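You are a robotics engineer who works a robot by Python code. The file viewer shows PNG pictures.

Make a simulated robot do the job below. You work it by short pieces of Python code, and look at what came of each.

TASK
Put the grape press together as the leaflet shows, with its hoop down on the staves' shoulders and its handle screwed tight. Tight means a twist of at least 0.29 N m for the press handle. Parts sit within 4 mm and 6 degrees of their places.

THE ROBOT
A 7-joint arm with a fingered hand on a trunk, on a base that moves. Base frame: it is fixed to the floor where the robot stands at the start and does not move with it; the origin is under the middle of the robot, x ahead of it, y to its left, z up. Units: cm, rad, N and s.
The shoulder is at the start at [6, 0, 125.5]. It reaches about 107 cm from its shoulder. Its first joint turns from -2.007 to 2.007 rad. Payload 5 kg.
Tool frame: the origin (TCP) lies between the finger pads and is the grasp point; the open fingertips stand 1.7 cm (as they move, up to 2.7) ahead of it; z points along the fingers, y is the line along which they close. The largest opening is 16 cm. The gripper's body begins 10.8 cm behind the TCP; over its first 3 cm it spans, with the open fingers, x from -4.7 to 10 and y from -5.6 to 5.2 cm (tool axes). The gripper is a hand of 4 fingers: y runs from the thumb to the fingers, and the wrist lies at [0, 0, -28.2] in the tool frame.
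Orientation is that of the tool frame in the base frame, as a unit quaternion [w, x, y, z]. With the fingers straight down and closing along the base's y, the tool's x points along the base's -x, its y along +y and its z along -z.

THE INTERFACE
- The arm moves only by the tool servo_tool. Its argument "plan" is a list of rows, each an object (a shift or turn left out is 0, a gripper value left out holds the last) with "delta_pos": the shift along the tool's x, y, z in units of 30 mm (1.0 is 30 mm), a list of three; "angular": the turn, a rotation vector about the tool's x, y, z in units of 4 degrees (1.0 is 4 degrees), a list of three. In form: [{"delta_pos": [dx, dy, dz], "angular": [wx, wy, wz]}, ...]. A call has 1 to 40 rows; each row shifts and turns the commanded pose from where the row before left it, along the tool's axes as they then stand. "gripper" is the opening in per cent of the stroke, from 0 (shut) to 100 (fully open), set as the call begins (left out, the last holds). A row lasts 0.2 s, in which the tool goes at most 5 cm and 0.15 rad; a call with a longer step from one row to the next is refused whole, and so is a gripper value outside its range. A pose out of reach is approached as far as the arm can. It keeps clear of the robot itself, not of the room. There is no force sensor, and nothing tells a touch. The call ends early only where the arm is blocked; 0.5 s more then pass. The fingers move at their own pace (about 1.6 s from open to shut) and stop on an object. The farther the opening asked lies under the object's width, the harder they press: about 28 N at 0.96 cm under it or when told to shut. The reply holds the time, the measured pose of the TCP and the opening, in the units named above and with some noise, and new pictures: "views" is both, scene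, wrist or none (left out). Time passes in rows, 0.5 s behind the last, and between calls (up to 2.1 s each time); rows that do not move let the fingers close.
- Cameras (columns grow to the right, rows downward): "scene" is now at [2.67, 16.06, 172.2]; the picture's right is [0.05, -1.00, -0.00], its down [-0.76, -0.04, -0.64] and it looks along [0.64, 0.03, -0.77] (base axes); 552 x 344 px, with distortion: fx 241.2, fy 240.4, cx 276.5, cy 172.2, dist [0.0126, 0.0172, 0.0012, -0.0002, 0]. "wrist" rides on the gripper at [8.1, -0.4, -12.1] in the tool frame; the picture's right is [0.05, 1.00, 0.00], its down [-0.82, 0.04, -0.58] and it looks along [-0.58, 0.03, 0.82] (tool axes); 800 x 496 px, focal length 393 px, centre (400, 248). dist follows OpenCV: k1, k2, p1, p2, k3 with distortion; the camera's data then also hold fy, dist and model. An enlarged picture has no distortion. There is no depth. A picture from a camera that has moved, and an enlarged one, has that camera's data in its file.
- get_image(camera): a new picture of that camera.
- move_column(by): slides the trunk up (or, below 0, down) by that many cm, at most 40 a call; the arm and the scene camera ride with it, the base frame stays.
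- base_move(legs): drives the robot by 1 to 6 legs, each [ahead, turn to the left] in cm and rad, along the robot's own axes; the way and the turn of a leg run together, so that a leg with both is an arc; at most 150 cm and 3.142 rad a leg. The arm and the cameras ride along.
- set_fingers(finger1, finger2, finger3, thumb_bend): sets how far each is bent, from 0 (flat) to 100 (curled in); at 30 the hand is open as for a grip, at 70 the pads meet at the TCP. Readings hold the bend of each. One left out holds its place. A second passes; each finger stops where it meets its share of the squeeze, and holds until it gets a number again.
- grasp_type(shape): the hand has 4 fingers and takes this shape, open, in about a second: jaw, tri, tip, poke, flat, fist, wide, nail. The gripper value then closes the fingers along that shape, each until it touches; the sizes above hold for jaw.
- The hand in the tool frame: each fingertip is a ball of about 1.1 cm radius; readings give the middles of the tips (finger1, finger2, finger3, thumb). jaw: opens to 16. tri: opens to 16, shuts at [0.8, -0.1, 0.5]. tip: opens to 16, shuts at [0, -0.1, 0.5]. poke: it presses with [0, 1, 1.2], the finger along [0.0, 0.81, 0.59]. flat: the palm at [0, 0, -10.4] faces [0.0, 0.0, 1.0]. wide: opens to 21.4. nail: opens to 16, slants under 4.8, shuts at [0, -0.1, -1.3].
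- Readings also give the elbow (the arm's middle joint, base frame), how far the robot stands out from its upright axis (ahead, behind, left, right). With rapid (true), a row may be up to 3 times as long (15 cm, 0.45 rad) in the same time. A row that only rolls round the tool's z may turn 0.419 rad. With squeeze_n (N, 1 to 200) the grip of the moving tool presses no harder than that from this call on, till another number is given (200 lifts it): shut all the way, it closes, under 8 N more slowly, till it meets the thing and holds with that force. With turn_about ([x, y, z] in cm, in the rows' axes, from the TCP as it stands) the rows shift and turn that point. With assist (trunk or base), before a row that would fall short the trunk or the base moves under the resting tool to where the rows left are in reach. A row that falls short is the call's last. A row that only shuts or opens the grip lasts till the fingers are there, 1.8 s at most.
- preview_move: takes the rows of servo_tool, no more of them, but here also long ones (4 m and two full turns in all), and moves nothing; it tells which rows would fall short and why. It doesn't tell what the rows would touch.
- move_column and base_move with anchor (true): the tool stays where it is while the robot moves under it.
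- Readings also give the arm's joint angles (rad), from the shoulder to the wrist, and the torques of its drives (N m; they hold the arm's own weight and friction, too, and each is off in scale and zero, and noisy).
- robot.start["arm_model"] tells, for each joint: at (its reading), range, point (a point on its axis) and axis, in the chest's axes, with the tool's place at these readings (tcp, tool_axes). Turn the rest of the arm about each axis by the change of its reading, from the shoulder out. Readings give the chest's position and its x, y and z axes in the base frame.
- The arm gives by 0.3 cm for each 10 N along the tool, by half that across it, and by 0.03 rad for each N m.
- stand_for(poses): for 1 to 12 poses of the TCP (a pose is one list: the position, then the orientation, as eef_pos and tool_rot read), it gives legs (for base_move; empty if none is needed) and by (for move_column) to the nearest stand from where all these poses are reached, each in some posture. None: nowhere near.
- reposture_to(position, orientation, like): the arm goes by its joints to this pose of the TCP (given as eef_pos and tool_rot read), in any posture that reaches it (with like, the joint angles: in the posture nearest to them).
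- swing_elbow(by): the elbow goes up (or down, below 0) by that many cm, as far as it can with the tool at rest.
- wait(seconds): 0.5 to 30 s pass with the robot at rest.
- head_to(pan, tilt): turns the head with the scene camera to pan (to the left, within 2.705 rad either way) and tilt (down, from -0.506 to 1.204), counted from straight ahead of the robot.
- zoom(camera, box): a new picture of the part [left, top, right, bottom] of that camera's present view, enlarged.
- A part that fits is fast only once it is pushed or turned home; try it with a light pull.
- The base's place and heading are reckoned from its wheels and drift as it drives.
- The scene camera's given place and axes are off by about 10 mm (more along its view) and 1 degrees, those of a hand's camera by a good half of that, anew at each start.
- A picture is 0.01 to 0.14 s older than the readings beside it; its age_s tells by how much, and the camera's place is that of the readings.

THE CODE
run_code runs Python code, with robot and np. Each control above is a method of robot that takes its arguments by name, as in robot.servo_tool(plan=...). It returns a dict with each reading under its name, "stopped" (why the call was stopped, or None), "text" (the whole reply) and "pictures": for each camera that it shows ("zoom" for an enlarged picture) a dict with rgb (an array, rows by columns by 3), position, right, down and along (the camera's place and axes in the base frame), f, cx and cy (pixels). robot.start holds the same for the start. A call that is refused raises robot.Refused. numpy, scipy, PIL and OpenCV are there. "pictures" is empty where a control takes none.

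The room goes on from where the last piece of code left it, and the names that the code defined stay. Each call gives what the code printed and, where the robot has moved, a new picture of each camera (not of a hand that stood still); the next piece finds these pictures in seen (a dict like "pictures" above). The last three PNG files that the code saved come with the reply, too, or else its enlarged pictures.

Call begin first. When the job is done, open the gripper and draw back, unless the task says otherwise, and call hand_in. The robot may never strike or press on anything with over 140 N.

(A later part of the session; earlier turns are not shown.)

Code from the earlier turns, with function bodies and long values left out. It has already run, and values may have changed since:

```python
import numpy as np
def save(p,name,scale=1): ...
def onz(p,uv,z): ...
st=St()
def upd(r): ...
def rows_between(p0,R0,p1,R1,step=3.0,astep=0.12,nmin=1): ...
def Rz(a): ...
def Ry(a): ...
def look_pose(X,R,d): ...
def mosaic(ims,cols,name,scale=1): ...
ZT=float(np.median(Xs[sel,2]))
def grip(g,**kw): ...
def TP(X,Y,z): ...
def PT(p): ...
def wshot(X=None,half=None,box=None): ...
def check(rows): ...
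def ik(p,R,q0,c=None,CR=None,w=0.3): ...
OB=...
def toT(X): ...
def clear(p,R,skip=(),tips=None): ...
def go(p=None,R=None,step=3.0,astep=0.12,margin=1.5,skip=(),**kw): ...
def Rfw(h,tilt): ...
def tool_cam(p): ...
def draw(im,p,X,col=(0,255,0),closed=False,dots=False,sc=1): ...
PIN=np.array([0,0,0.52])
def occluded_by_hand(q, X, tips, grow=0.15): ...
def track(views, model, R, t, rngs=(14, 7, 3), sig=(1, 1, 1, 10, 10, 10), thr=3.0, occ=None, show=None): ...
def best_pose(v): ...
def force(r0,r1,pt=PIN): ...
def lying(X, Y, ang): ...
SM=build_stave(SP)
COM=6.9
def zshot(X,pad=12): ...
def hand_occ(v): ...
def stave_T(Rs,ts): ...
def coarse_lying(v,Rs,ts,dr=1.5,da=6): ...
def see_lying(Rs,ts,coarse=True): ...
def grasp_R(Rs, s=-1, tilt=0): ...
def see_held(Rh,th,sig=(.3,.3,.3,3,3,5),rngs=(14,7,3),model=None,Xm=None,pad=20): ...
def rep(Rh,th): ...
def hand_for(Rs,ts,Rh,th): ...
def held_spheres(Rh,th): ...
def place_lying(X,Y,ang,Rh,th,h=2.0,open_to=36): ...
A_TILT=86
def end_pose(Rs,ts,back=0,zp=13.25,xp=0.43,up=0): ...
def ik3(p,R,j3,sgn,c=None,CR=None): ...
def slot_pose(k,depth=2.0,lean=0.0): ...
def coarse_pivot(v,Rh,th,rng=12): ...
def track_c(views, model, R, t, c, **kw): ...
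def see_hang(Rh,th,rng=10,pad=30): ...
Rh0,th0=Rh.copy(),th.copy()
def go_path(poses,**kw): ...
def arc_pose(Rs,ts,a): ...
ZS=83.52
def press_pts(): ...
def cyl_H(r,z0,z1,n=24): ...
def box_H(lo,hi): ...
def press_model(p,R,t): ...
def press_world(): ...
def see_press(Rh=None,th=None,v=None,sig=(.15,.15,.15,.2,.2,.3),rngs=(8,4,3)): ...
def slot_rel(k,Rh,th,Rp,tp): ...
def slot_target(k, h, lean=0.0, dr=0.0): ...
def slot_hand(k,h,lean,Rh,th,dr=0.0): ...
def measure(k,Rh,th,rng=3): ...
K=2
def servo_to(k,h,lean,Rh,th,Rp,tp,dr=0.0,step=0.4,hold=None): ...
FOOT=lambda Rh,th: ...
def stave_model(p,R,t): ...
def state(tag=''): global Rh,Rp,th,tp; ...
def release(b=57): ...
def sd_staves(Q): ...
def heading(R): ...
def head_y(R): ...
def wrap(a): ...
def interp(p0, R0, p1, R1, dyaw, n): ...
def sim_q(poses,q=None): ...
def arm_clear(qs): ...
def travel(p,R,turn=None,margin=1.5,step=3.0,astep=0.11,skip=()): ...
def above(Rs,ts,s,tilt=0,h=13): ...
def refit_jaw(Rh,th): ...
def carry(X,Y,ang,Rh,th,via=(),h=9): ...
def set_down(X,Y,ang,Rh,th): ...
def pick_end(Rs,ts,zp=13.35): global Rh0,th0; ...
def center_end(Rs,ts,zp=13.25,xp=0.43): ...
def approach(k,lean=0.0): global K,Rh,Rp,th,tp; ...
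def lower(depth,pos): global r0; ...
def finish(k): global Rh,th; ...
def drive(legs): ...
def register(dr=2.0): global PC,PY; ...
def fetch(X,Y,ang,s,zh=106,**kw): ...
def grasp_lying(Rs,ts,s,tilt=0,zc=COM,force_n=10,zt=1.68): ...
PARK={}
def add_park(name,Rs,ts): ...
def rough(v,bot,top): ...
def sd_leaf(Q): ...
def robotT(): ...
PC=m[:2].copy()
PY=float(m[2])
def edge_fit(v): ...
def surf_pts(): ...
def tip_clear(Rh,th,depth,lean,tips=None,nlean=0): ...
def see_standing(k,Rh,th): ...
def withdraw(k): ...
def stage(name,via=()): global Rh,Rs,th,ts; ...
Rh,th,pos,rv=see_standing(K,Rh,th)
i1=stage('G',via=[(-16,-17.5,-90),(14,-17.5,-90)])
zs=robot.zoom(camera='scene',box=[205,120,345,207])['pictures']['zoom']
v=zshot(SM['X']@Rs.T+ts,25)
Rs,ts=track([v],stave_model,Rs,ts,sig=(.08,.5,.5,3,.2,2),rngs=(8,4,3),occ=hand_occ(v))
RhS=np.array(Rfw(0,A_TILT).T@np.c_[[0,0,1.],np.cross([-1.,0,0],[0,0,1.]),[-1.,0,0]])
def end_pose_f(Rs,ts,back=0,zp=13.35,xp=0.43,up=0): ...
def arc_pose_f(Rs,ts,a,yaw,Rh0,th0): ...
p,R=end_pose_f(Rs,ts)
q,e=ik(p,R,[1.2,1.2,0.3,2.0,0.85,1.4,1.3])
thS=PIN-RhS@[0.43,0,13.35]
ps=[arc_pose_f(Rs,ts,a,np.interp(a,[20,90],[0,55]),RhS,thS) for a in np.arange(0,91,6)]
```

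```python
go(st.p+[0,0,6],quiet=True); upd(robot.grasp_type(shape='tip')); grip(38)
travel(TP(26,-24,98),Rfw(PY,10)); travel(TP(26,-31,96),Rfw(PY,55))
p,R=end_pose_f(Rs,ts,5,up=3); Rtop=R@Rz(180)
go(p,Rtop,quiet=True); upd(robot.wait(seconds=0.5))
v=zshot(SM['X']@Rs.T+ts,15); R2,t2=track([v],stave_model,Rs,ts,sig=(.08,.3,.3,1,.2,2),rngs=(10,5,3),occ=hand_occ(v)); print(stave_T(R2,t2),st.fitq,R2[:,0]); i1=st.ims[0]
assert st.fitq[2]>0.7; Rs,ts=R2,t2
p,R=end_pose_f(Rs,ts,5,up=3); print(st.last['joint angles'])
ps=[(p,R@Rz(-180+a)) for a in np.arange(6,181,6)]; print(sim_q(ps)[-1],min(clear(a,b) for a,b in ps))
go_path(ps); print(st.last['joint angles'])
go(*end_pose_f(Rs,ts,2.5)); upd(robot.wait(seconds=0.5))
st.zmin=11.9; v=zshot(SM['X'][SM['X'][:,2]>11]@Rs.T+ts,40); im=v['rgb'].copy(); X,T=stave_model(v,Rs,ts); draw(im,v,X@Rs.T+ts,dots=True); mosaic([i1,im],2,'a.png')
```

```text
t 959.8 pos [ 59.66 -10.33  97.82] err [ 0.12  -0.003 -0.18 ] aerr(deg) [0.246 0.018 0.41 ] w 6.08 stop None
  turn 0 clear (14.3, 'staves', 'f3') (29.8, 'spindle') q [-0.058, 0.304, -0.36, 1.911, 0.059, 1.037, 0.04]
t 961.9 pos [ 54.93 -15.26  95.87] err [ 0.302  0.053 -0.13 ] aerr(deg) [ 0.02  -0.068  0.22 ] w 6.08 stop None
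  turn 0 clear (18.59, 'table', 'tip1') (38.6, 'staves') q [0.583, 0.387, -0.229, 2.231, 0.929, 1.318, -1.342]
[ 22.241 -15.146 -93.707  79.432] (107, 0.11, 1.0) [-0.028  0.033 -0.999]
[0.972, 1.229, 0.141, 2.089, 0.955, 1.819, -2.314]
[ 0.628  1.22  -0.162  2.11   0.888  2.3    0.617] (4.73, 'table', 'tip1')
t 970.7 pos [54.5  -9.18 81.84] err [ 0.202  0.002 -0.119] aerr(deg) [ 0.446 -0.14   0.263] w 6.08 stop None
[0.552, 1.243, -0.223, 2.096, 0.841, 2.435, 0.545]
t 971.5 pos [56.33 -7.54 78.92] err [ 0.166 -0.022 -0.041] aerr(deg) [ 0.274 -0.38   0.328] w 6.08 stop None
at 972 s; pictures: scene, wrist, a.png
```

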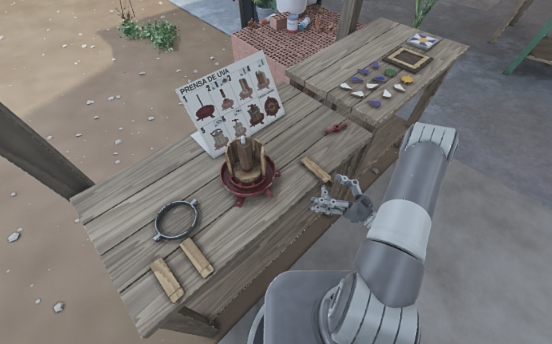

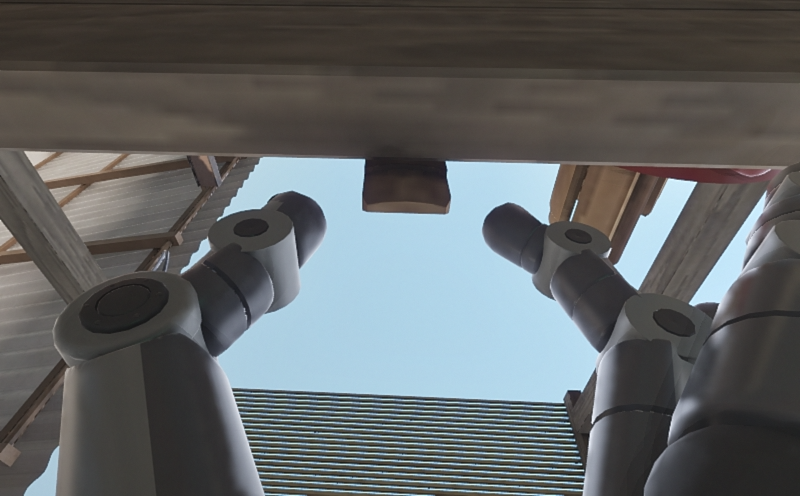

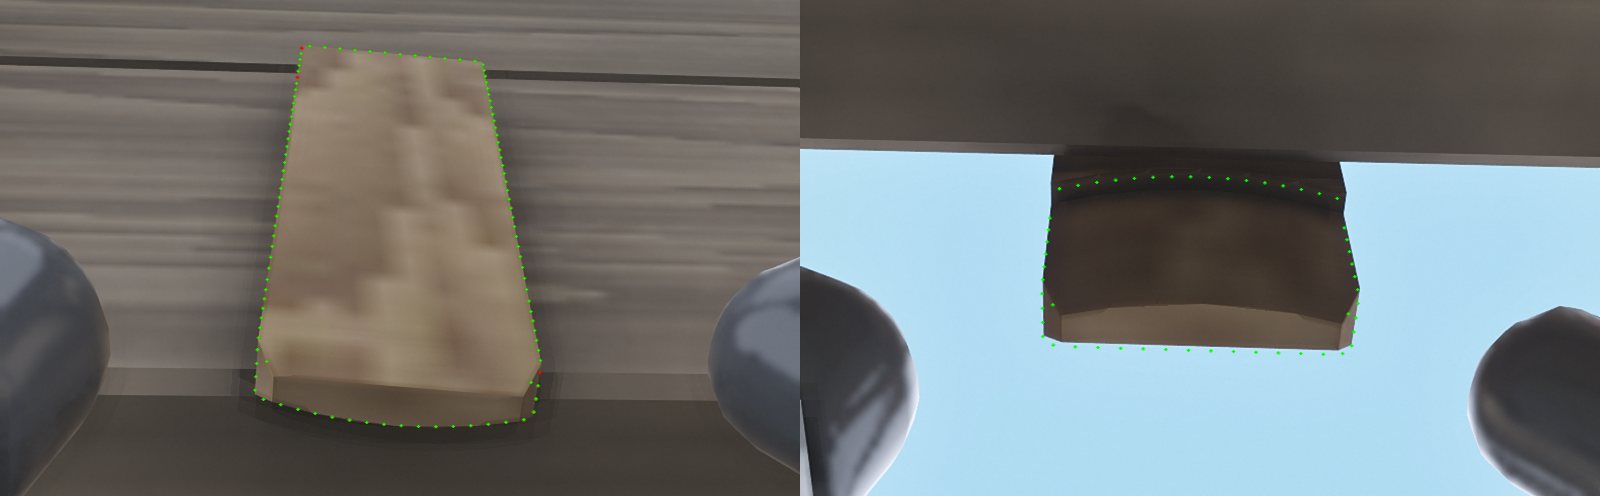

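```python
Rs,ts=track_c([v],stave_model,Rs,ts,[0.43,0,13.35],sig=(.1,.15,.1,.3,.3,1),rngs=(10,5,3),occ=hand_occ(v)); print(stave_T(Rs,ts),st.fitq)
go(*end_pose_f(Rs,ts,0),step=0.8,margin=-0.2,quiet=True); Rh=None
for it in range(4):
    upd(robot.wait(seconds=0.5))
    if Rh is None: bp,bR=best_pose(wshot()); Rh,th=bR.T@Rs,bR.T@(ts-bp)
    v=wshot(box=[310,160,510,284]); q=tool_cam(v['raw']); tips=st.last['fingertips']
    Rh,th=track_c([q],stave_model,Rh,th,[0.43,0,13.35],sig=(.12,.2,.12,.3,.3,1),rngs=(16,10,5,3),occ=lambda p,X:occluded_by_hand(p,X,tips)); pin=Rh.T@(PIN-th); print(pin,st.fitq,st.sd[:3])
    d=np.array([0.43,0,13.3])-pin
    if abs(d).max()<0.07: break
    if it<3: go(st.p+st.R@Rh@d,quiet=True,margin=-9); th=th-Rh@d
save(st.ims[0],'a.png')
Rh0,th0=Rh.copy(),th.copy(); Rs,ts=st.R@Rh,st.p+st.R@th
ps=[arc_pose_f(Rs,ts,a,np.interp(a,[15,87],[0,80]),Rh0,th0) for a in np.arange(3,88,3)]
rows=[];a_,b_=st.p,st.R
for a1,b1 in ps: rows+=rows_between(a_,b_,a1,b1,4.5,0.14); a_,b_=a1,b1
print(len(rows),check(rows))
```

```text
[ 22.231 -15.137 -93.695  79.371] (36, 0.28, 0.97)
[ 0.596 -0.025 13.148] (36, 0.26, 0.94) [0.024 0.005 0.029]
[ 0.4   -0.002 13.311] (36, 0.29, 0.97) [0.024 0.005 0.03 ]
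29 (True, 'every row is in reach')
at 975 s; pictures: scene, wrist, a.png
```

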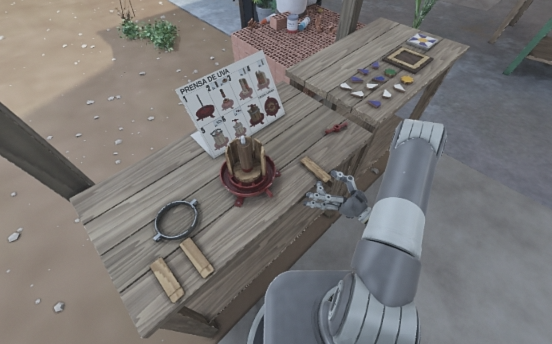

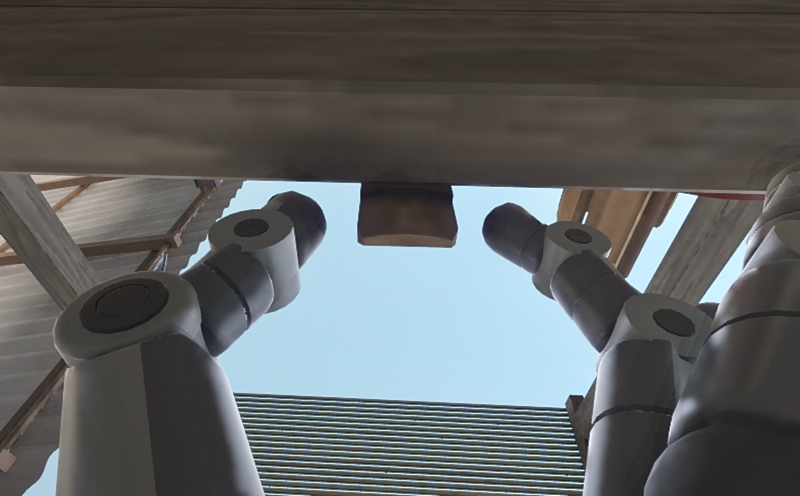

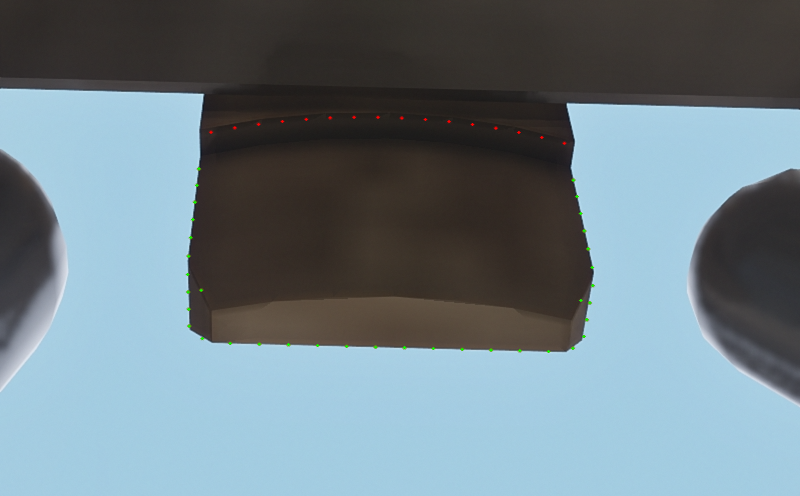

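```python
print([clear(a,b) for a,b in ps[:8]])
assert min(clear(a,b) for a,b in ps)[0]>0.15
r0=st.last; grip(0,squeeze_n=20); upd(robot.wait(seconds=1.5)); print('  w',st.last['width'],st.last['fingertips'],force(r0,st.last)); assert st.last['width']>3.2
upd(robot.set_fingers(finger1=2,finger3=2)); print(st.last['fingertips'])
go_path(ps[:15]); upd(robot.wait(seconds=0.5)); st.zmin=-1
Rh,th=see_hang(Rh0,th0,5); rep(Rh,th); save(st.ims[0],'a.png')
```

```text
[(1.17, 'table', 'tip1'), (1.44, 'table', 'tip0'), (1.6, 'table', 'tip0'), (1.93, 'table', 'tip0'), (2.37, 'table', 'tip0'), (3.37, 'table', 'tip0'), (4.3, 'table', 'tip0'), (5.07, 'table', 'tip3')]
  w 3.39 [[3.06, 9.9, 0.23], [0.0, 2.56, 0.64], [-2.97, 9.47, 0.51], [-0.02, -2.88, 0.43]] [-2.43  -0.139 -0.363]
[[3.0, 12.26, -1.46], [0.0, 2.56, 0.64], [-3.03, 12.1, -1.1], [-0.02, -2.88, 0.43]]
t 982.8 pos [66.23 -5.58 88.36] err [ 0.045  0.057 -0.072] aerr(deg) [0.269 0.044 0.353] w 14.24 stop None
held: origin [22.09  -7.313 78.893] n [ 0.324 -0.629 -0.707] u [ 0.381 -0.597  0.706] pinch in stave [ 0.365 -0.087 13.276] (97, 0.14, 0.87) w 14.24
at 983 s; pictures: scene, wrist, a.png
```

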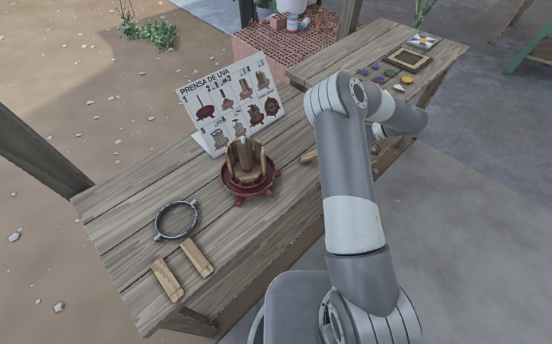

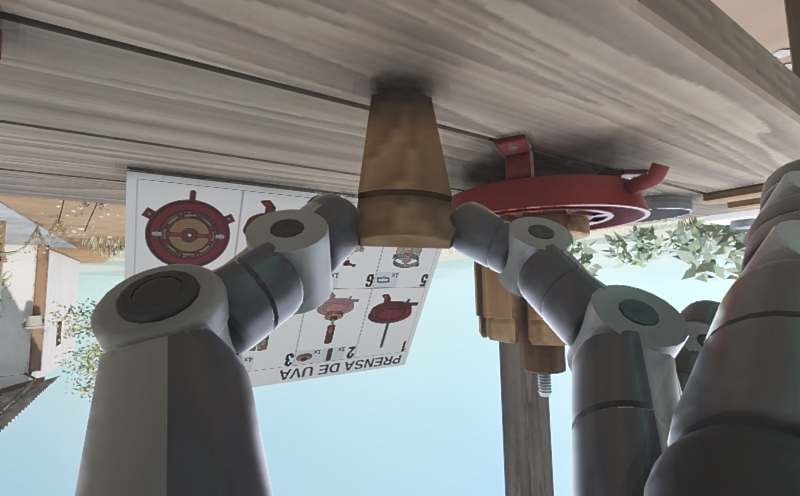

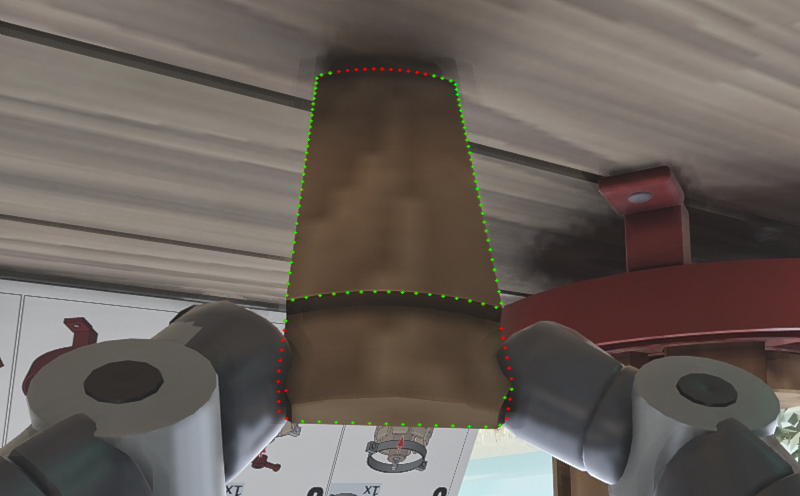

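```python
go_path(ps[15:]); go(st.p+[0,0,3],arc_pose_f(Rs,ts,90,80,Rh0,th0)[1],step=1.0,quiet=True); upd(robot.wait(seconds=0.5))
Rh,th=see_hang(Rh,th,4); rep(Rh,th); st.held=held_spheres(Rh,th); print(st.last['joint angles'])
pos,rv=approach(4,5.0); i1=st.two[1]; print(st.last['joint angles'])
pos,rv,F=lower(1.3,pos); i2=st.ims[0]
assert pos[2]<-1.0
release(); Rh,th,pos,rv=see_standing(K,Rh,th); mosaic([i1,st.ims[0]],2,'a.png')
```

```text
t 986.6 pos [68.59  3.62 91.84] err [ 0.15  -0.005 -0.051] aerr(deg) [0.119 0.066 0.281] w 14.22 stop None
held: origin [22.005 -8.05  81.027] n [ 0.971 -0.241 -0.001] u [0.01  0.035 0.999] pinch in stave [ 0.354 -0.073 13.258] (108, 0.29, 0.87) w 14.23
[-0.759, 1.009, -1.236, 1.443, 0.422, 1.737, 1.573]
t 998.7 pos [ 51.79  30.99 117.78] err [-0.15   0.042 -0.017] aerr(deg) [ 0.087 -0.     0.129] w 14.24 stop None
  turn 194 clear (1.98, 'spindle', 'held') (36.3, 'spindle') q [-1.009, 0.33, -0.456, 1.349, -0.478, 1.78, -0.747]
  foot rel slot [0.564 0.07  0.886] ang [0.013 4.717 0.303] (109, 0.23, 0.99) (198, 0.28, 0.91)
  foot rel slot [ 0.083 -0.076  0.275] ang [-0.006  4.756  0.245] (108, 0.26, 0.99) (202, 0.29, 0.94)
  foot rel slot [ 0.023 -0.025  0.254] ang [0.021 4.71  0.238] (108, 0.28, 0.99) (201, 0.28, 0.96)
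[-1.031, 0.456, -0.438, 1.712, -0.272, 1.154, -0.469]
  in [ 0.027 -0.014 -0.15 ] [-0.021  4.645  0.004] F [ 0.067 -0.117 -0.214] pin [ 0.326 -0.078 13.203]
  in [ 0.037  0.017 -0.596] [-0.011  4.334 -0.034] F [ 0.345 -0.093 -0.397] pin [ 0.328 -0.079 13.204]
  in [ 0.038  0.016 -1.074] [-0.011  4.68  -0.032] F [ 0.134 -0.2    0.272] pin [ 0.331 -0.078 13.207]
  in [ 0.032  0.024 -1.256] [ 0.11   4.71  -0.229] F [ 0.011 -0.062  0.454] pin [ 0.336 -0.079 13.206]
released [0.0, 3.84, 0.58] [0.02, -4.15, 0.37]
standing [ 0.047 -0.017 -1.848] [-0.032  0.159 -0.181] (102, 0.26, 0.87)
at 1012 s; pictures: scene, wrist, a.png
```

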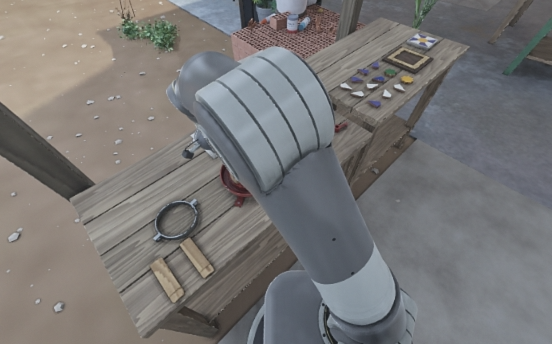

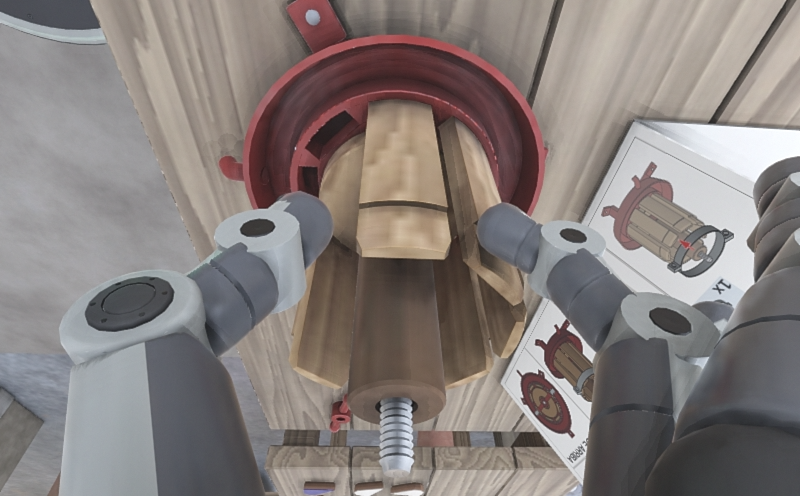

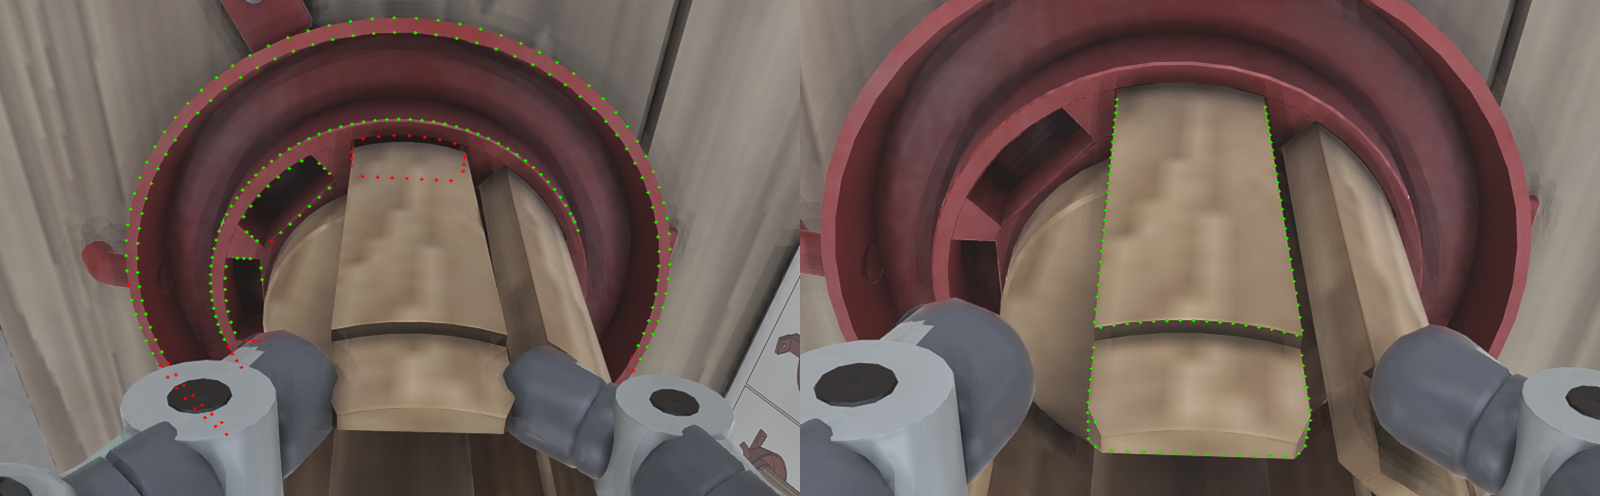

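```python
withdraw(4)
upd(robot.grasp_type(shape='jaw')); grip(45)
travel(TP(-22,-8,109),Rfw(PY,0))
def shift_to_edge(name):
    X,Y,a=PARK[name]; OB.pop('pk'+name,None)
    Rs,ts=fetch(X,Y,a,-1,zh=92); T=stave_T(Rs,ts)
    R=grasp_R(Rs,-1); G=ts+Rs[:,2]*COM; base=np.r_[G[:2]-(R@PIN)[:2],ZT]+R[:,1]*0.15
    grip(34); go(base+[0,0,4.0],R,margin=0.3,quiet=True); go(base+[0,0,2.3],R,step=0.6,margin=0.1,quiet=True); r0=st.last
    go(base+[0,0,1.68],R,step=0.3,margin=-9,quiet=True); print('  touch',force(r0,st.last))
    grip(0,squeeze_n=10); upd(robot.wait(seconds=0.7)); assert st.last['width']>3.1
    go(st.p+[0,0,0.4],margin=-9,quiet=True)
    go(st.p+Rz(PY-90)@[0,-16.8-T[1],0],step=0.8,margin=-9,quiet=True); print('  w',st.last['width'])
    go(st.p+[0,0,-0.25],margin=-9,quiet=True); grip(36); go(st.p+[0,0,4],step=1.0,margin=-9,quiet=True); grip(45)
    Rs,ts=lying(T[0],-16.8,T[2]); go(*above(Rs,ts,-1,h=12),quiet=True); Rs,ts=see_lying(Rs,ts); add_park(name,Rs,ts); return st.ims[0]
i1=shift_to_edge('F'); i2=shift_to_edge('H'); mosaic([i1,i2],2,'a.png'); print(PARK)
```

```text
q [-1.075, 0.349, -0.485, 1.538, -0.428, 1.501, -0.59] [17.7, 10.6, 144.59]
t 1021.9 pos [ 36.44  34.53 108.85] err [-0.134 -0.227 -0.15 ] aerr(deg) [0.061 0.15  0.11 ] w 7.16 stop None
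  turn -90 clear (8.28, 'spindle', 'tip2') (31.2, 'spindle') q [-1.428, 0.152, -0.583, 1.801, -0.319, 1.436, 1.216]
t 1024.2 pos [28.69 41.02 91.88] err [-0.216 -0.203 -0.12 ] aerr(deg) [-0.089  0.211  0.365] w 7.16 stop None
  turn 0 clear (10.44, 'hoop', 'tip0') (29.0, 'staves') q [-1.529, 0.405, -0.497, 1.962, -0.002, 0.979, 1.438]
stave [-31.869 -12.053 -90.104  77.892] (122, 0.35, 0.88)
  touch [-0.34  -1.793 10.422]
  w 3.38
stave [-31.877 -16.913 -88.931  77.912] (121, 0.38, 0.87)
t 1041.1 pos [21.93 48.32 91.9 ] err [-0.203 -0.277 -0.1  ] aerr(deg) [-0.15   0.061  0.365] w 7.07 stop None
  turn 0 clear (9.2, 'pkF', 'tip1') (30.6, 'staves') q [-1.655, 0.506, -0.468, 1.801, 0.0, 1.056, 1.585]
stave [-41.878 -11.439 -90.032  77.966] (125, 0.16, 0.97)
  touch [-0.63  -2.147  8.02 ]
  w 3.57
stave [-42.004 -16.922 -89.289  78.049] (126, 0.21, 0.98)
{'H': (np.float64(-42.00353279652943), np.float64(-16.92152920149737), np.float64(-89.28863964724522)), 'F': (np.float64(-31.877228208799114), np.float64(-16.912524851426785), np.float64(-88.93106794571284)), 'G': (np.float64(-22.0), np.float64(-12.000000000000004), np.float64(-90.0)), 'C': (np.float64(20.99999999999999), np.float64(1.9999999999999991), np.float64(-90.0)), 'E': (np.float64(29.999999999999993), np.float64(2.0000000000000018), np.float64(-90.0))}
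at 1056 s; pictures: scene, wrist, a.png
```

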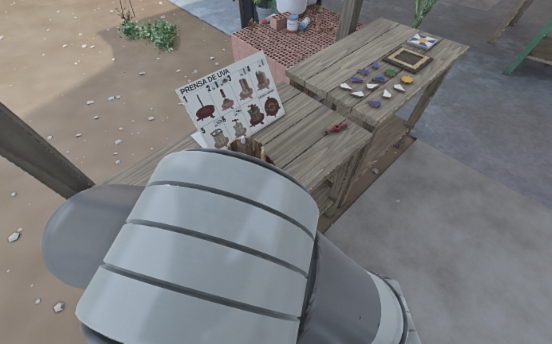

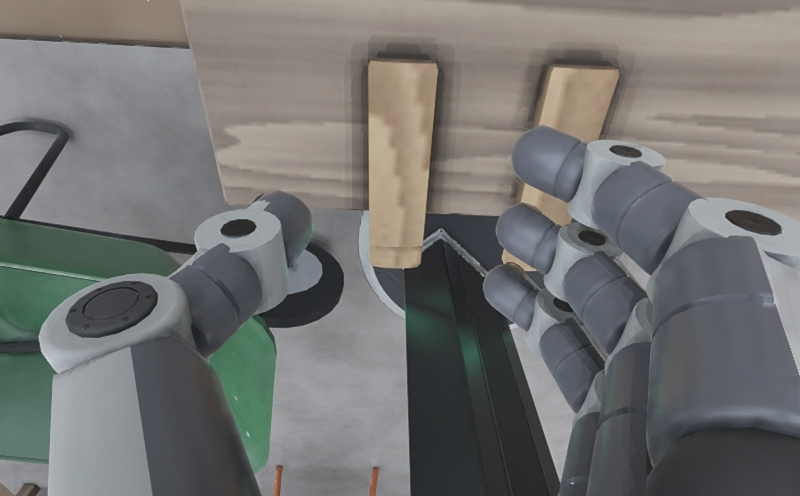

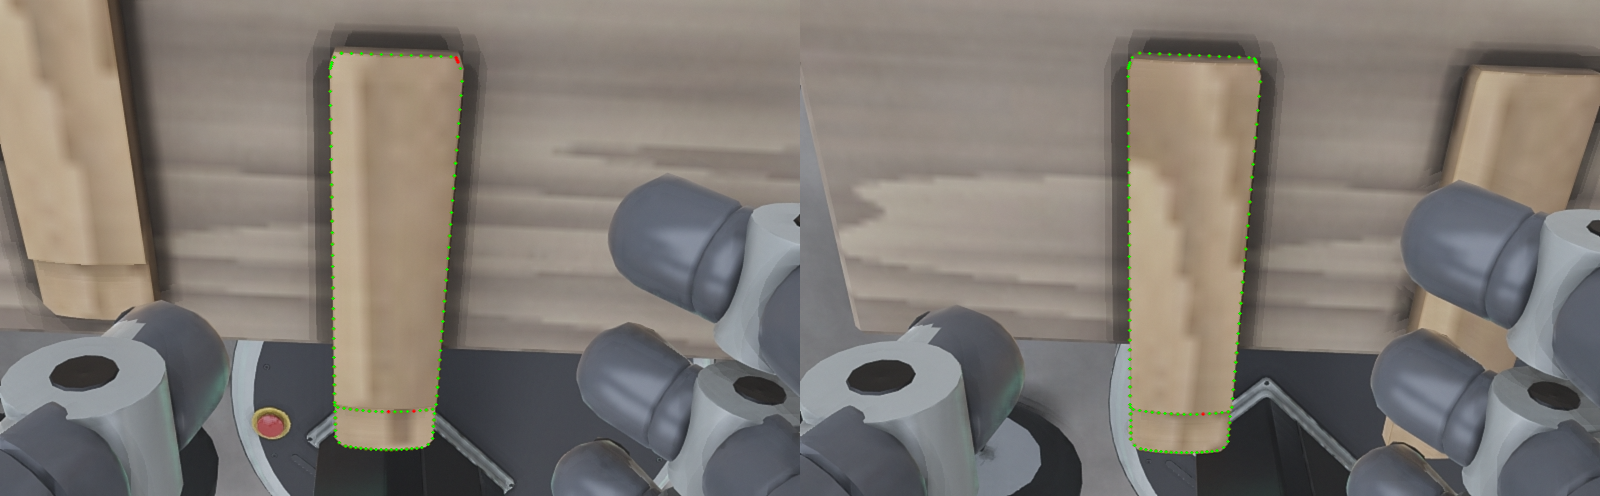

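```python
def chestT(X,Y,a,z=109.5): return TP(X,Y,z),Rz(PY-90+a)
c_,CR_=chestT(16,-59,136)
for n in 'FH':
    Rs,ts=lying(*PARK[n]); p,R=end_pose(Rs,ts,0,13.35)
    for like in ([-1.0,1.2,-0.3,1.8,-1.9,1.4,2.2],[-1.0,1.2,-0.3,1.8,-2.3,1.4,-2.5],[-1.0,1.2,-0.3,1.8,1.0,-1.4,0.9],[-1.0,1.2,-0.3,1.8,0,-1.4,2]):
        q,e=ik(p,R,like,c_,CR_); print(n,q,round(e,2))
for k in (5,6):
    p,R=slot_hand(k,0,5,RhS,thS)
    for like in ([0.3,0.4,0,1.8,-0.4,1.2,-1],[0.3,0.4,0,1.8,2.0,-1.2,-1],[0.3,0.4,0,1.8,-2.5,-1.2,1]):
        q,e=ik(p,R,like,c_,CR_); print(k,q,round(e,2))
```

```text
F [-1.882  2.18  -1.219  1.895  0.501  0.729  3.002] 0.02
F [-0.86   1.222 -0.165  1.895 -2.026  1.607 -2.082] 0.0
F [-1.061  1.274 -0.369  1.895  2.128 -1.361  1.903] 0.01
F [-0.884  1.226 -0.19   1.896  2.077 -1.577  2.004] 0.01
H [-0.407  1.46   0.518  1.235 -2.862  2.479  3.002] 8.72
H [-0.848  1.29  -0.17   1.57  -1.966  1.616 -2.349] 0.0
H [-0.942  1.311 -0.287  1.57   2.189 -1.5    1.698] 0.01
H [-0.759  1.28  -0.06   1.571  2.1   -1.728  1.809] 0.01
5 [ 0.291  0.336 -0.13   1.856 -0.412  1.048 -0.597] 0.0
5 [ 1.111  0.472  0.884  1.856  2.859 -1.196 -2.747] 0.01
5 [-0.158  0.407 -0.679  1.856 -2.718 -1.048  2.884] 0.01
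6 [ 0.516  0.202 -0.025  2.042 -0.281  0.869 -1.5  ] 0.0
6 [ 0.16   0.219 -0.418  2.043 -0.152  0.869 -1.611] 0.02
6 [ 0.214  0.214 -0.359  2.043 -2.859 -0.869  2.004] 0.01
at 1056 s; pictures: none, as the robot has not moved
```

```python
print(robotT(), st.p, PT(st.p))
print(OB.keys())
```

```text
(array([-19.295, -59.599]), np.float64(46.804732447999946)) [18.502 44.734 89.942] [-41.876 -13.575  89.942]
dict_keys(['table', 'table2', 'spindle', 'tray', 'leaf', 'post', 'hoop', 'plate', 'tube', 'staves', 'handle', 'pkF', 'pkH'])
at 1056 s; pictures: none, as the robot has not moved
```

```python
print(st.last['robot x, y, heading'], PC, PY)
go(st.p+[0,0,26])
print(st.last['text'])
```

```text
[2.29, -3.9, 0.039] [57.861 25.017] 45.42980295301027
t 1058.7 pos [ 18.33  44.41 115.74] err [-0.172 -0.324 -0.202] aerr(deg) [ 0.256 -0.017  0.503] w 7.12 stop None
t: 1058.7
eef_pos: [18.33, 44.41, 115.74]
tool_rot: [-0.002, 0.921, 0.39, 0.001]
width: 7.12
shape: jaw
bend: [52.0, 52.0, 52.0, 52.0]
fingertips: [[2.99, 4.55, 0.64], [-0.03, 4.56, 0.58], [-3.07, 4.67, 0.61], [0.03, -4.82, 0.41]]
joint angles: [-1.623, 0.148, -0.326, 1.607, -0.45, 1.663, 1.597]
joint torques: [1.77, -16.2, -0.55, -12.94, -0.01, 0.22, 0.16]
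elbow: [9.0, 6.12, 146.97]
joints allow a turn about the tool's z of: [1.396, -4.538]
trunk travel left (down, up): [-70.3, 28.7]
robot x, y, heading: [2.29, -3.9, 0.039]
stands out: [30.2, 30.2, 56.0, 34.5]
chest position: [2.6, -3.67, 109.26]
chest axes: [[0.9994, 0.0358, -0.0001], [-0.0358, 0.9994, -0.0004], [0.0, 0.0004, 1.0]]
head pan, tilt: [0.0, 0.949]
at 1059 s; pictures: scene, wrist
```

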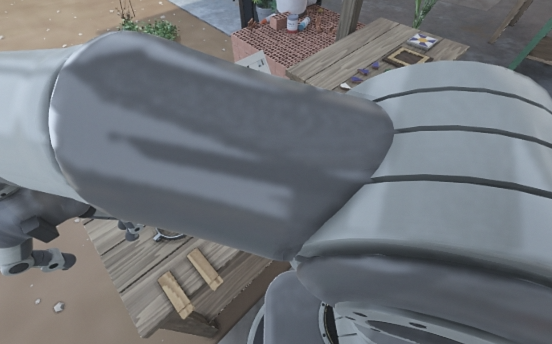

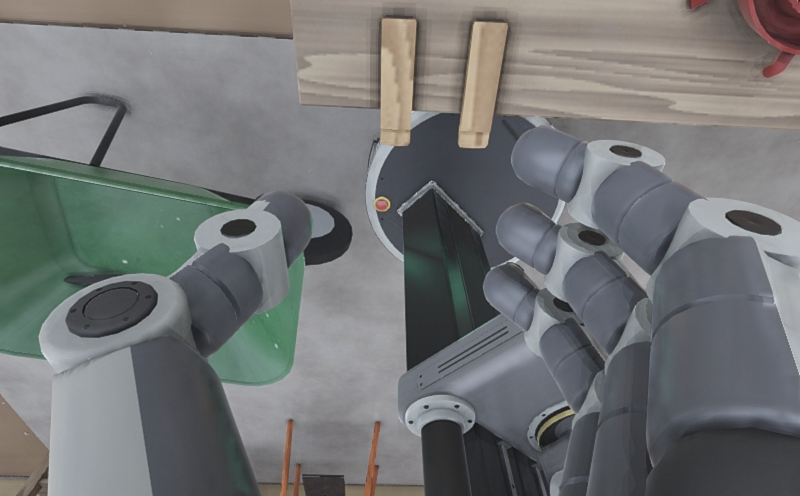

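```python
x,y,h=st.last['robot x, y, heading']
print(head_y(st.R))
def rob(a,l,z):
    x,y,h=st.last['robot x, y, heading']; return np.array([x+a*np.cos(h)-l*np.sin(h),y+a*np.sin(h)+l*np.cos(h),z])
hd=np.degrees(h)
travel(rob(44,30,117),Rfw(hd+110,0))
travel(rob(52,0,117),Rfw(hd,0))
r=upd(robot.swing_elbow(by=20)); print(r['joint angles'],r['stands out'])
```

```text
45.39737368416752
t 1061.3 pos [ 45.17  27.7  116.89] err [ 0.083 -0.093 -0.11 ] aerr(deg) [ 0.254 -0.033  0.608] w 7.12 stop None
  turn 67 clear (14.74, 'spindle', 'tip2') (38.4, 'spindle') q [-1.189, 0.138, -0.583, 1.611, -0.433, 1.695, -0.281]
t 1065.6 pos [ 54.51  -1.85 116.8 ] err [ 0.26   0.023 -0.2  ] aerr(deg) [0.112 0.117 0.63 ] w 7.12 stop None
  turn -110 clear (14.19, 'spindle', 'tip0') (38.0, 'spindle') q [-0.887, 0.112, -0.962, 1.674, -0.419, 1.686, 0.958]
[-0.887, 0.112, -0.962, 1.676, -0.421, 1.686, 0.958] [62.6, 30.2, 34.5, 34.5]
at 1066 s; pictures: scene, wrist
```

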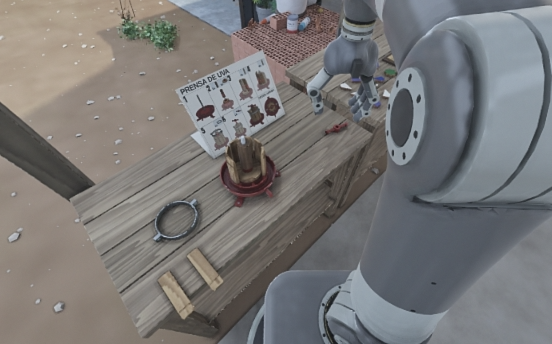

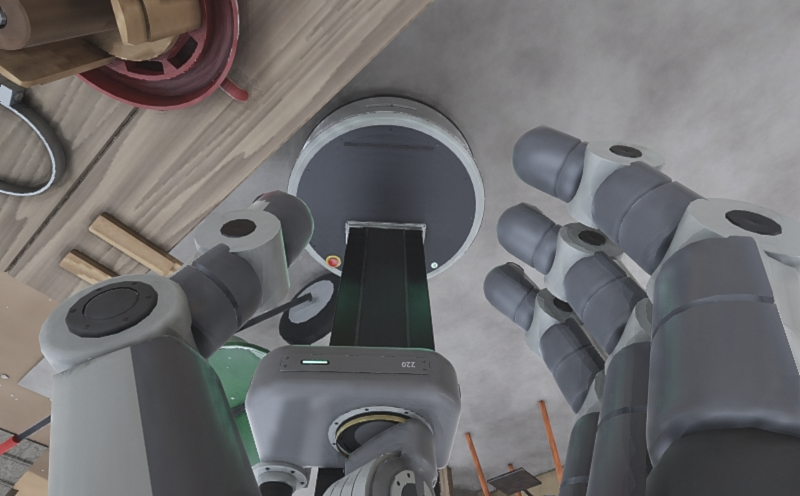

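```python
pos_,hT=robotT()
r=drive([[0,-np.radians(hT)]]); print(robotT())
```

```text
robot T [-19.631 -59.13 ] heading -45.95121516949202 stop None tool [ 32.653 -60.265 116.85 ]
(array([-19.631, -59.13 ]), np.float64(-1.3810181225022973))
at 1069 s; pictures: scene, wrist
```

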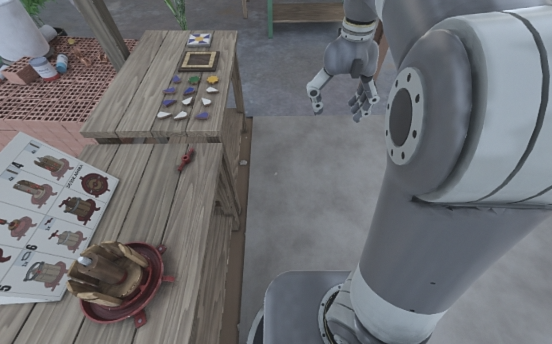

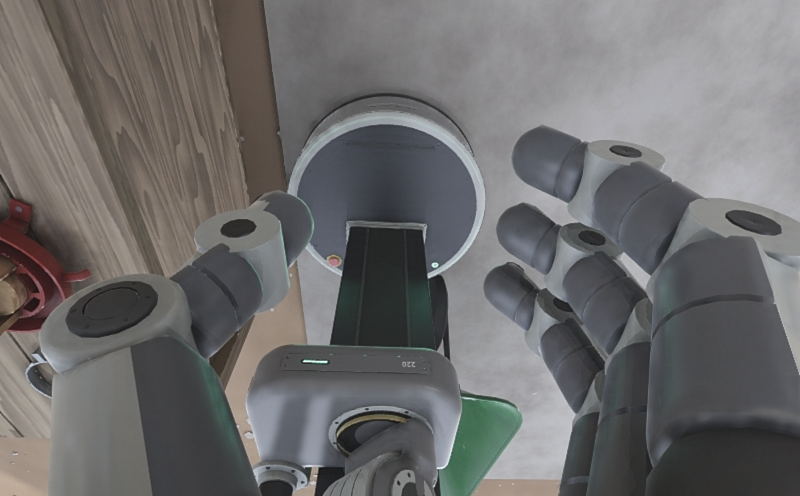

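```python
r=drive([[35.5,0]]); print(robotT())
pos_,hT=robotT()
r=drive([[0,np.radians(134-hT)]]); print(robotT())
```

```text
robot T [ 16.915 -59.835] heading -45.77932783095278 stop None tool [ 68.144 -61.082 116.83 ]
(array([ 16.915, -59.835]), np.float64(-1.2091307839630474))
robot T [ 16.054 -60.529] heading 90.92840208726165 stop None tool [-20.766 -23.864 116.82 ]
(array([ 16.054, -60.529]), np.float64(135.49859913425138))
at 1077 s; pictures: scene, wrist
```

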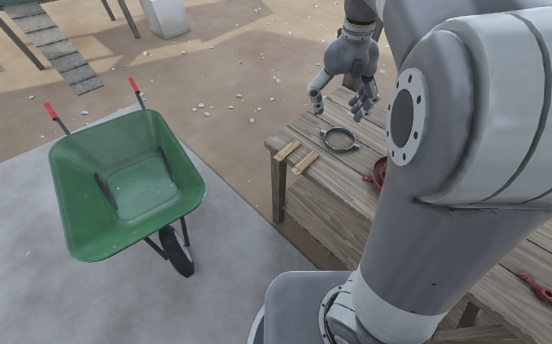

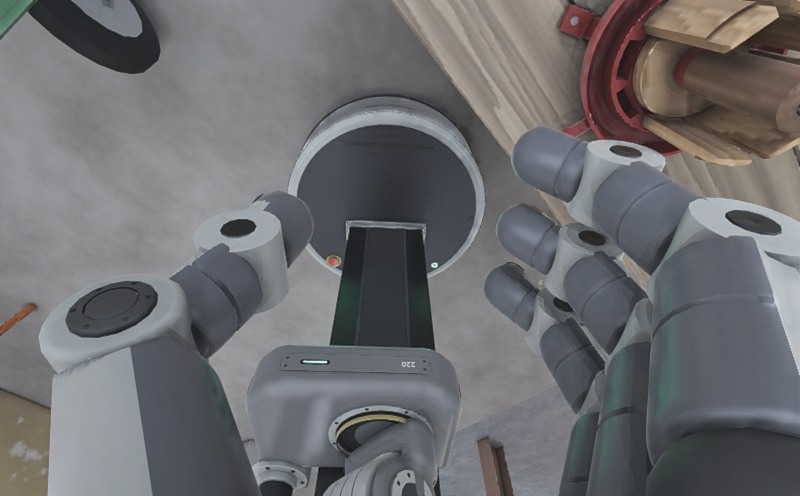

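```python
grip(100)
res=[]
for i,(hT,tl) in enumerate([(110,30),(75,30),(140,30)]):
    R=Rfw(PY-90+hT,tl); p=look_pose(np.r_[PC,ZS],R,43); print(PT(p))
    travel(p,R)
    register(4 if i==0 else 0.4); res.append(np.r_[PC,PY])
    if i==0: im0=st.ims[0]
res=np.array(res); print(res)
PC=res[:,:2].mean(0); PY=float(res[:,2].mean()); print(PC,PY,robotT())
save(mosaic([im0,st.ims[0]]),'reg.png') if False else None
```

```text
[ -1.851   2.502 111.79 ]
t 1081.1 pos [ 58.49  27.9  111.84] err [ 0.192 -0.199  0.05 ] aerr(deg) [ 0.081 -0.1   -0.039] w 15.95 stop None
  turn -27 clear (8.34, 'spindle', 'tip2') (29.2, 'spindle') q [-0.387, 0.22, -1.117, 1.85, 0.257, 0.836, 0.848]
register shift [-0.987 -0.037 -0.042] yaw 0.8724595966529307 (203, 0.19, 1.0) [0.013 0.011 0.032 0.08  0.08  0.439]
[ -0.081   3.112 111.79 ]
t 1083.2 pos [ 59.09  27.17 111.89] err [ 0.124 -0.115  0.1  ] aerr(deg) [ 0.526 -0.29  -0.212] w 15.95 stop None
  turn -34 clear (9.6, 'spindle', 'tip2') (29.1, 'spindle') q [-0.674, 0.478, -1.433, 1.81, 0.147, 0.899, 1.553]
register shift [-0.001 -0.043  0.012] yaw -0.2005544475414709 (200, 0.17, 0.99) [0.013 0.011 0.031 0.08  0.08  0.6  ]
[ -2.855   1.242 111.79 ]
t 1086.3 pos [ 55.68  27.74 111.9 ] err [ 0.002 -0.071  0.11 ] aerr(deg) [ 0.054 -0.255 -0.128] w 15.95 stop None
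  turn 65 clear (9.59, 'spindle', 'tip2') (29.2, 'spindle') q [-0.103, 0.223, -0.913, 1.805, 0.414, 1.11, 0.061]
register shift [ 0.091 -0.003  0.022] yaw -2.1895199595050627 (192, 0.15, 0.99) [0.014 0.011 0.037 0.08  0.08  0.453]
[[56.875 24.98  46.302]
 [56.874 24.937 46.102]
 [56.965 24.933 43.912]]
[56.904 24.95 ] 45.438719598133865 (array([ 16.68 , -59.812]), np.float64(135.48968248912777))
at 1087 s; pictures: scene, wrist, 2017_zoom.png, 2022_zoom.png, 2027_zoom.png
```

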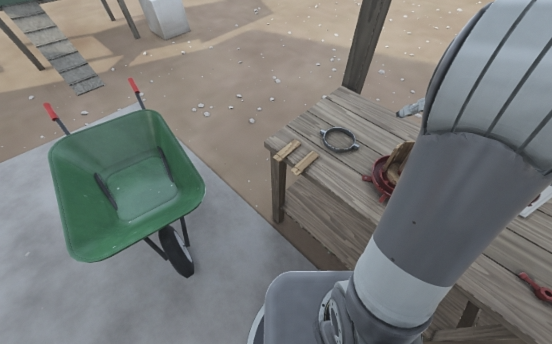

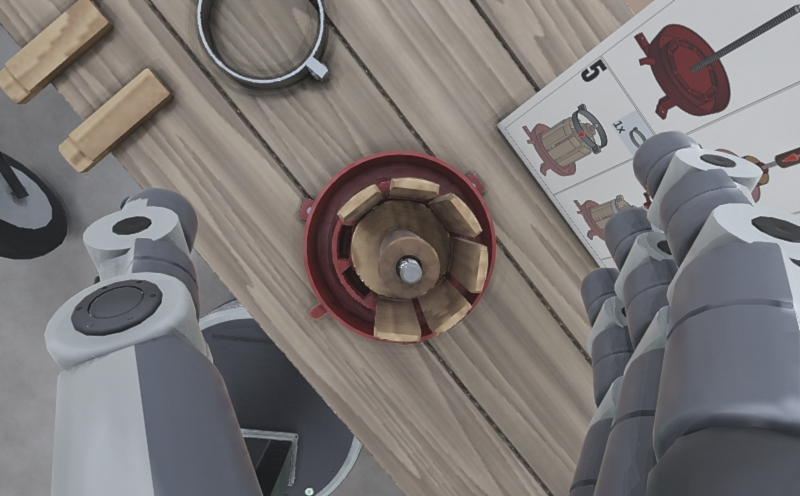

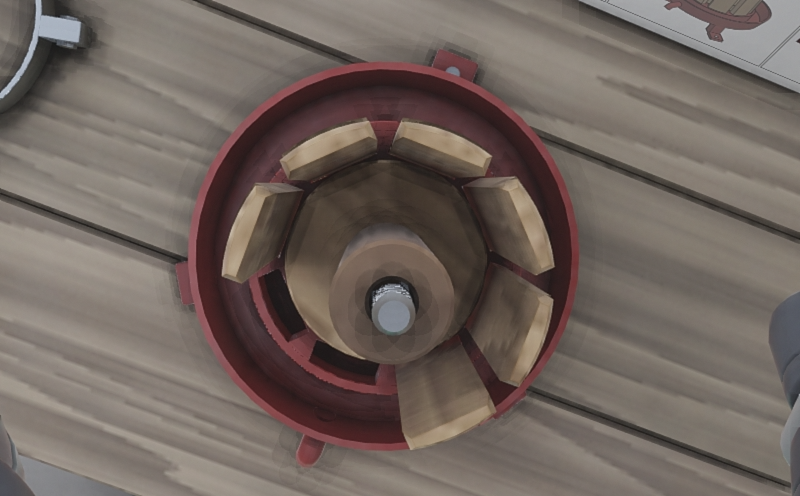

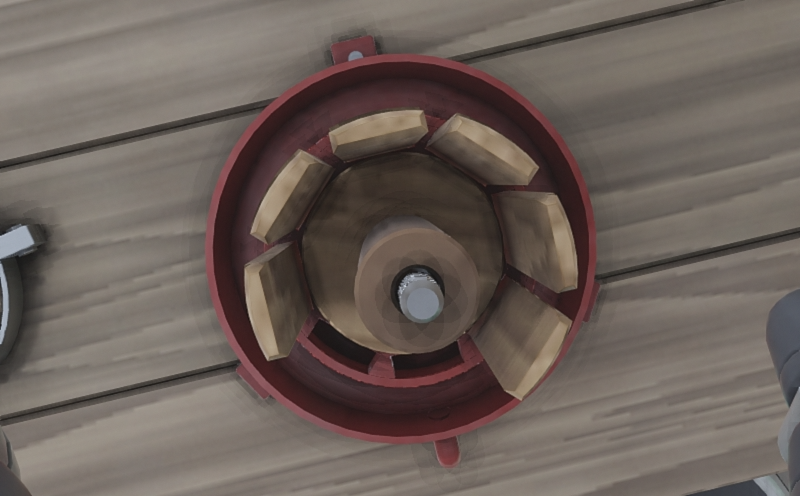

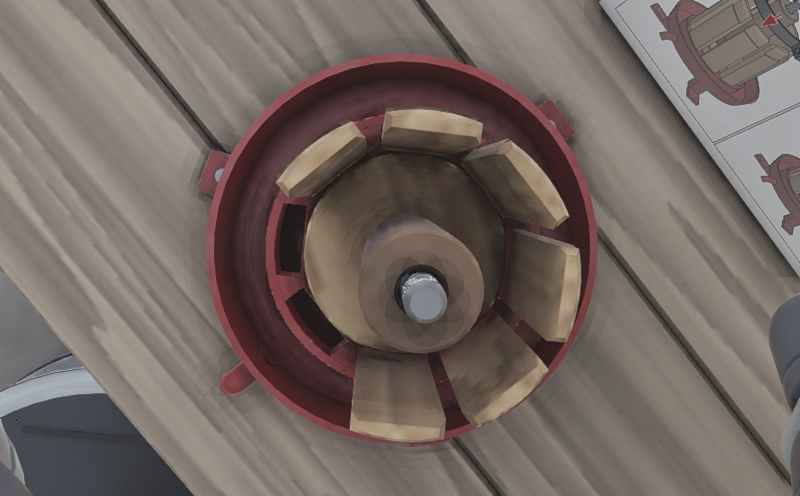

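```python
R=Rfw(PY+20,30); p=look_pose(TP(-28,-14,ZT),R,36); print(PT(p))
travel(p,R); upd(robot.wait(seconds=0.5))
v=wshot()
try: print(edge_fit(v))
except Exception as e: print('err',e)
for n in 'FH':
    Rs,ts=see_lying(*lying(*PARK[n]),True); print(PARK[n])
```

```text
[-29.435 -12.03   99.245]
t 1089.4 pos [27.54 36.97 99.33] err [ 0.049 -0.062  0.085] aerr(deg) [ 0.08   0.162 -0.084] w 15.95 stop None
  turn -31 clear (3.46, 'spindle', 'tip2') (26.5, 'spindle') q [-0.981, 0.511, -1.086, 1.963, 0.314, 0.548, 1.585]
edge -19.912617650334052 0.627998980603553 61 -45.50809961313471 -8.481317881500635
[-19.913   0.011]
stave [-31.639 -17.184 -88.36   78.012] (124, 0.18, 0.99)
(np.float64(-31.877228208799114), np.float64(-16.912524851426785), np.float64(-88.93106794571284))
stave [-41.719 -17.488 -88.57   78.02 ] (168, 0.23, 0.85)
(np.float64(-42.00353279652943), np.float64(-16.92152920149737), np.float64(-89.28863964724522))
at 1091 s; pictures: scene, wrist, 2035_zoom.png, 2038_zoom.png
```

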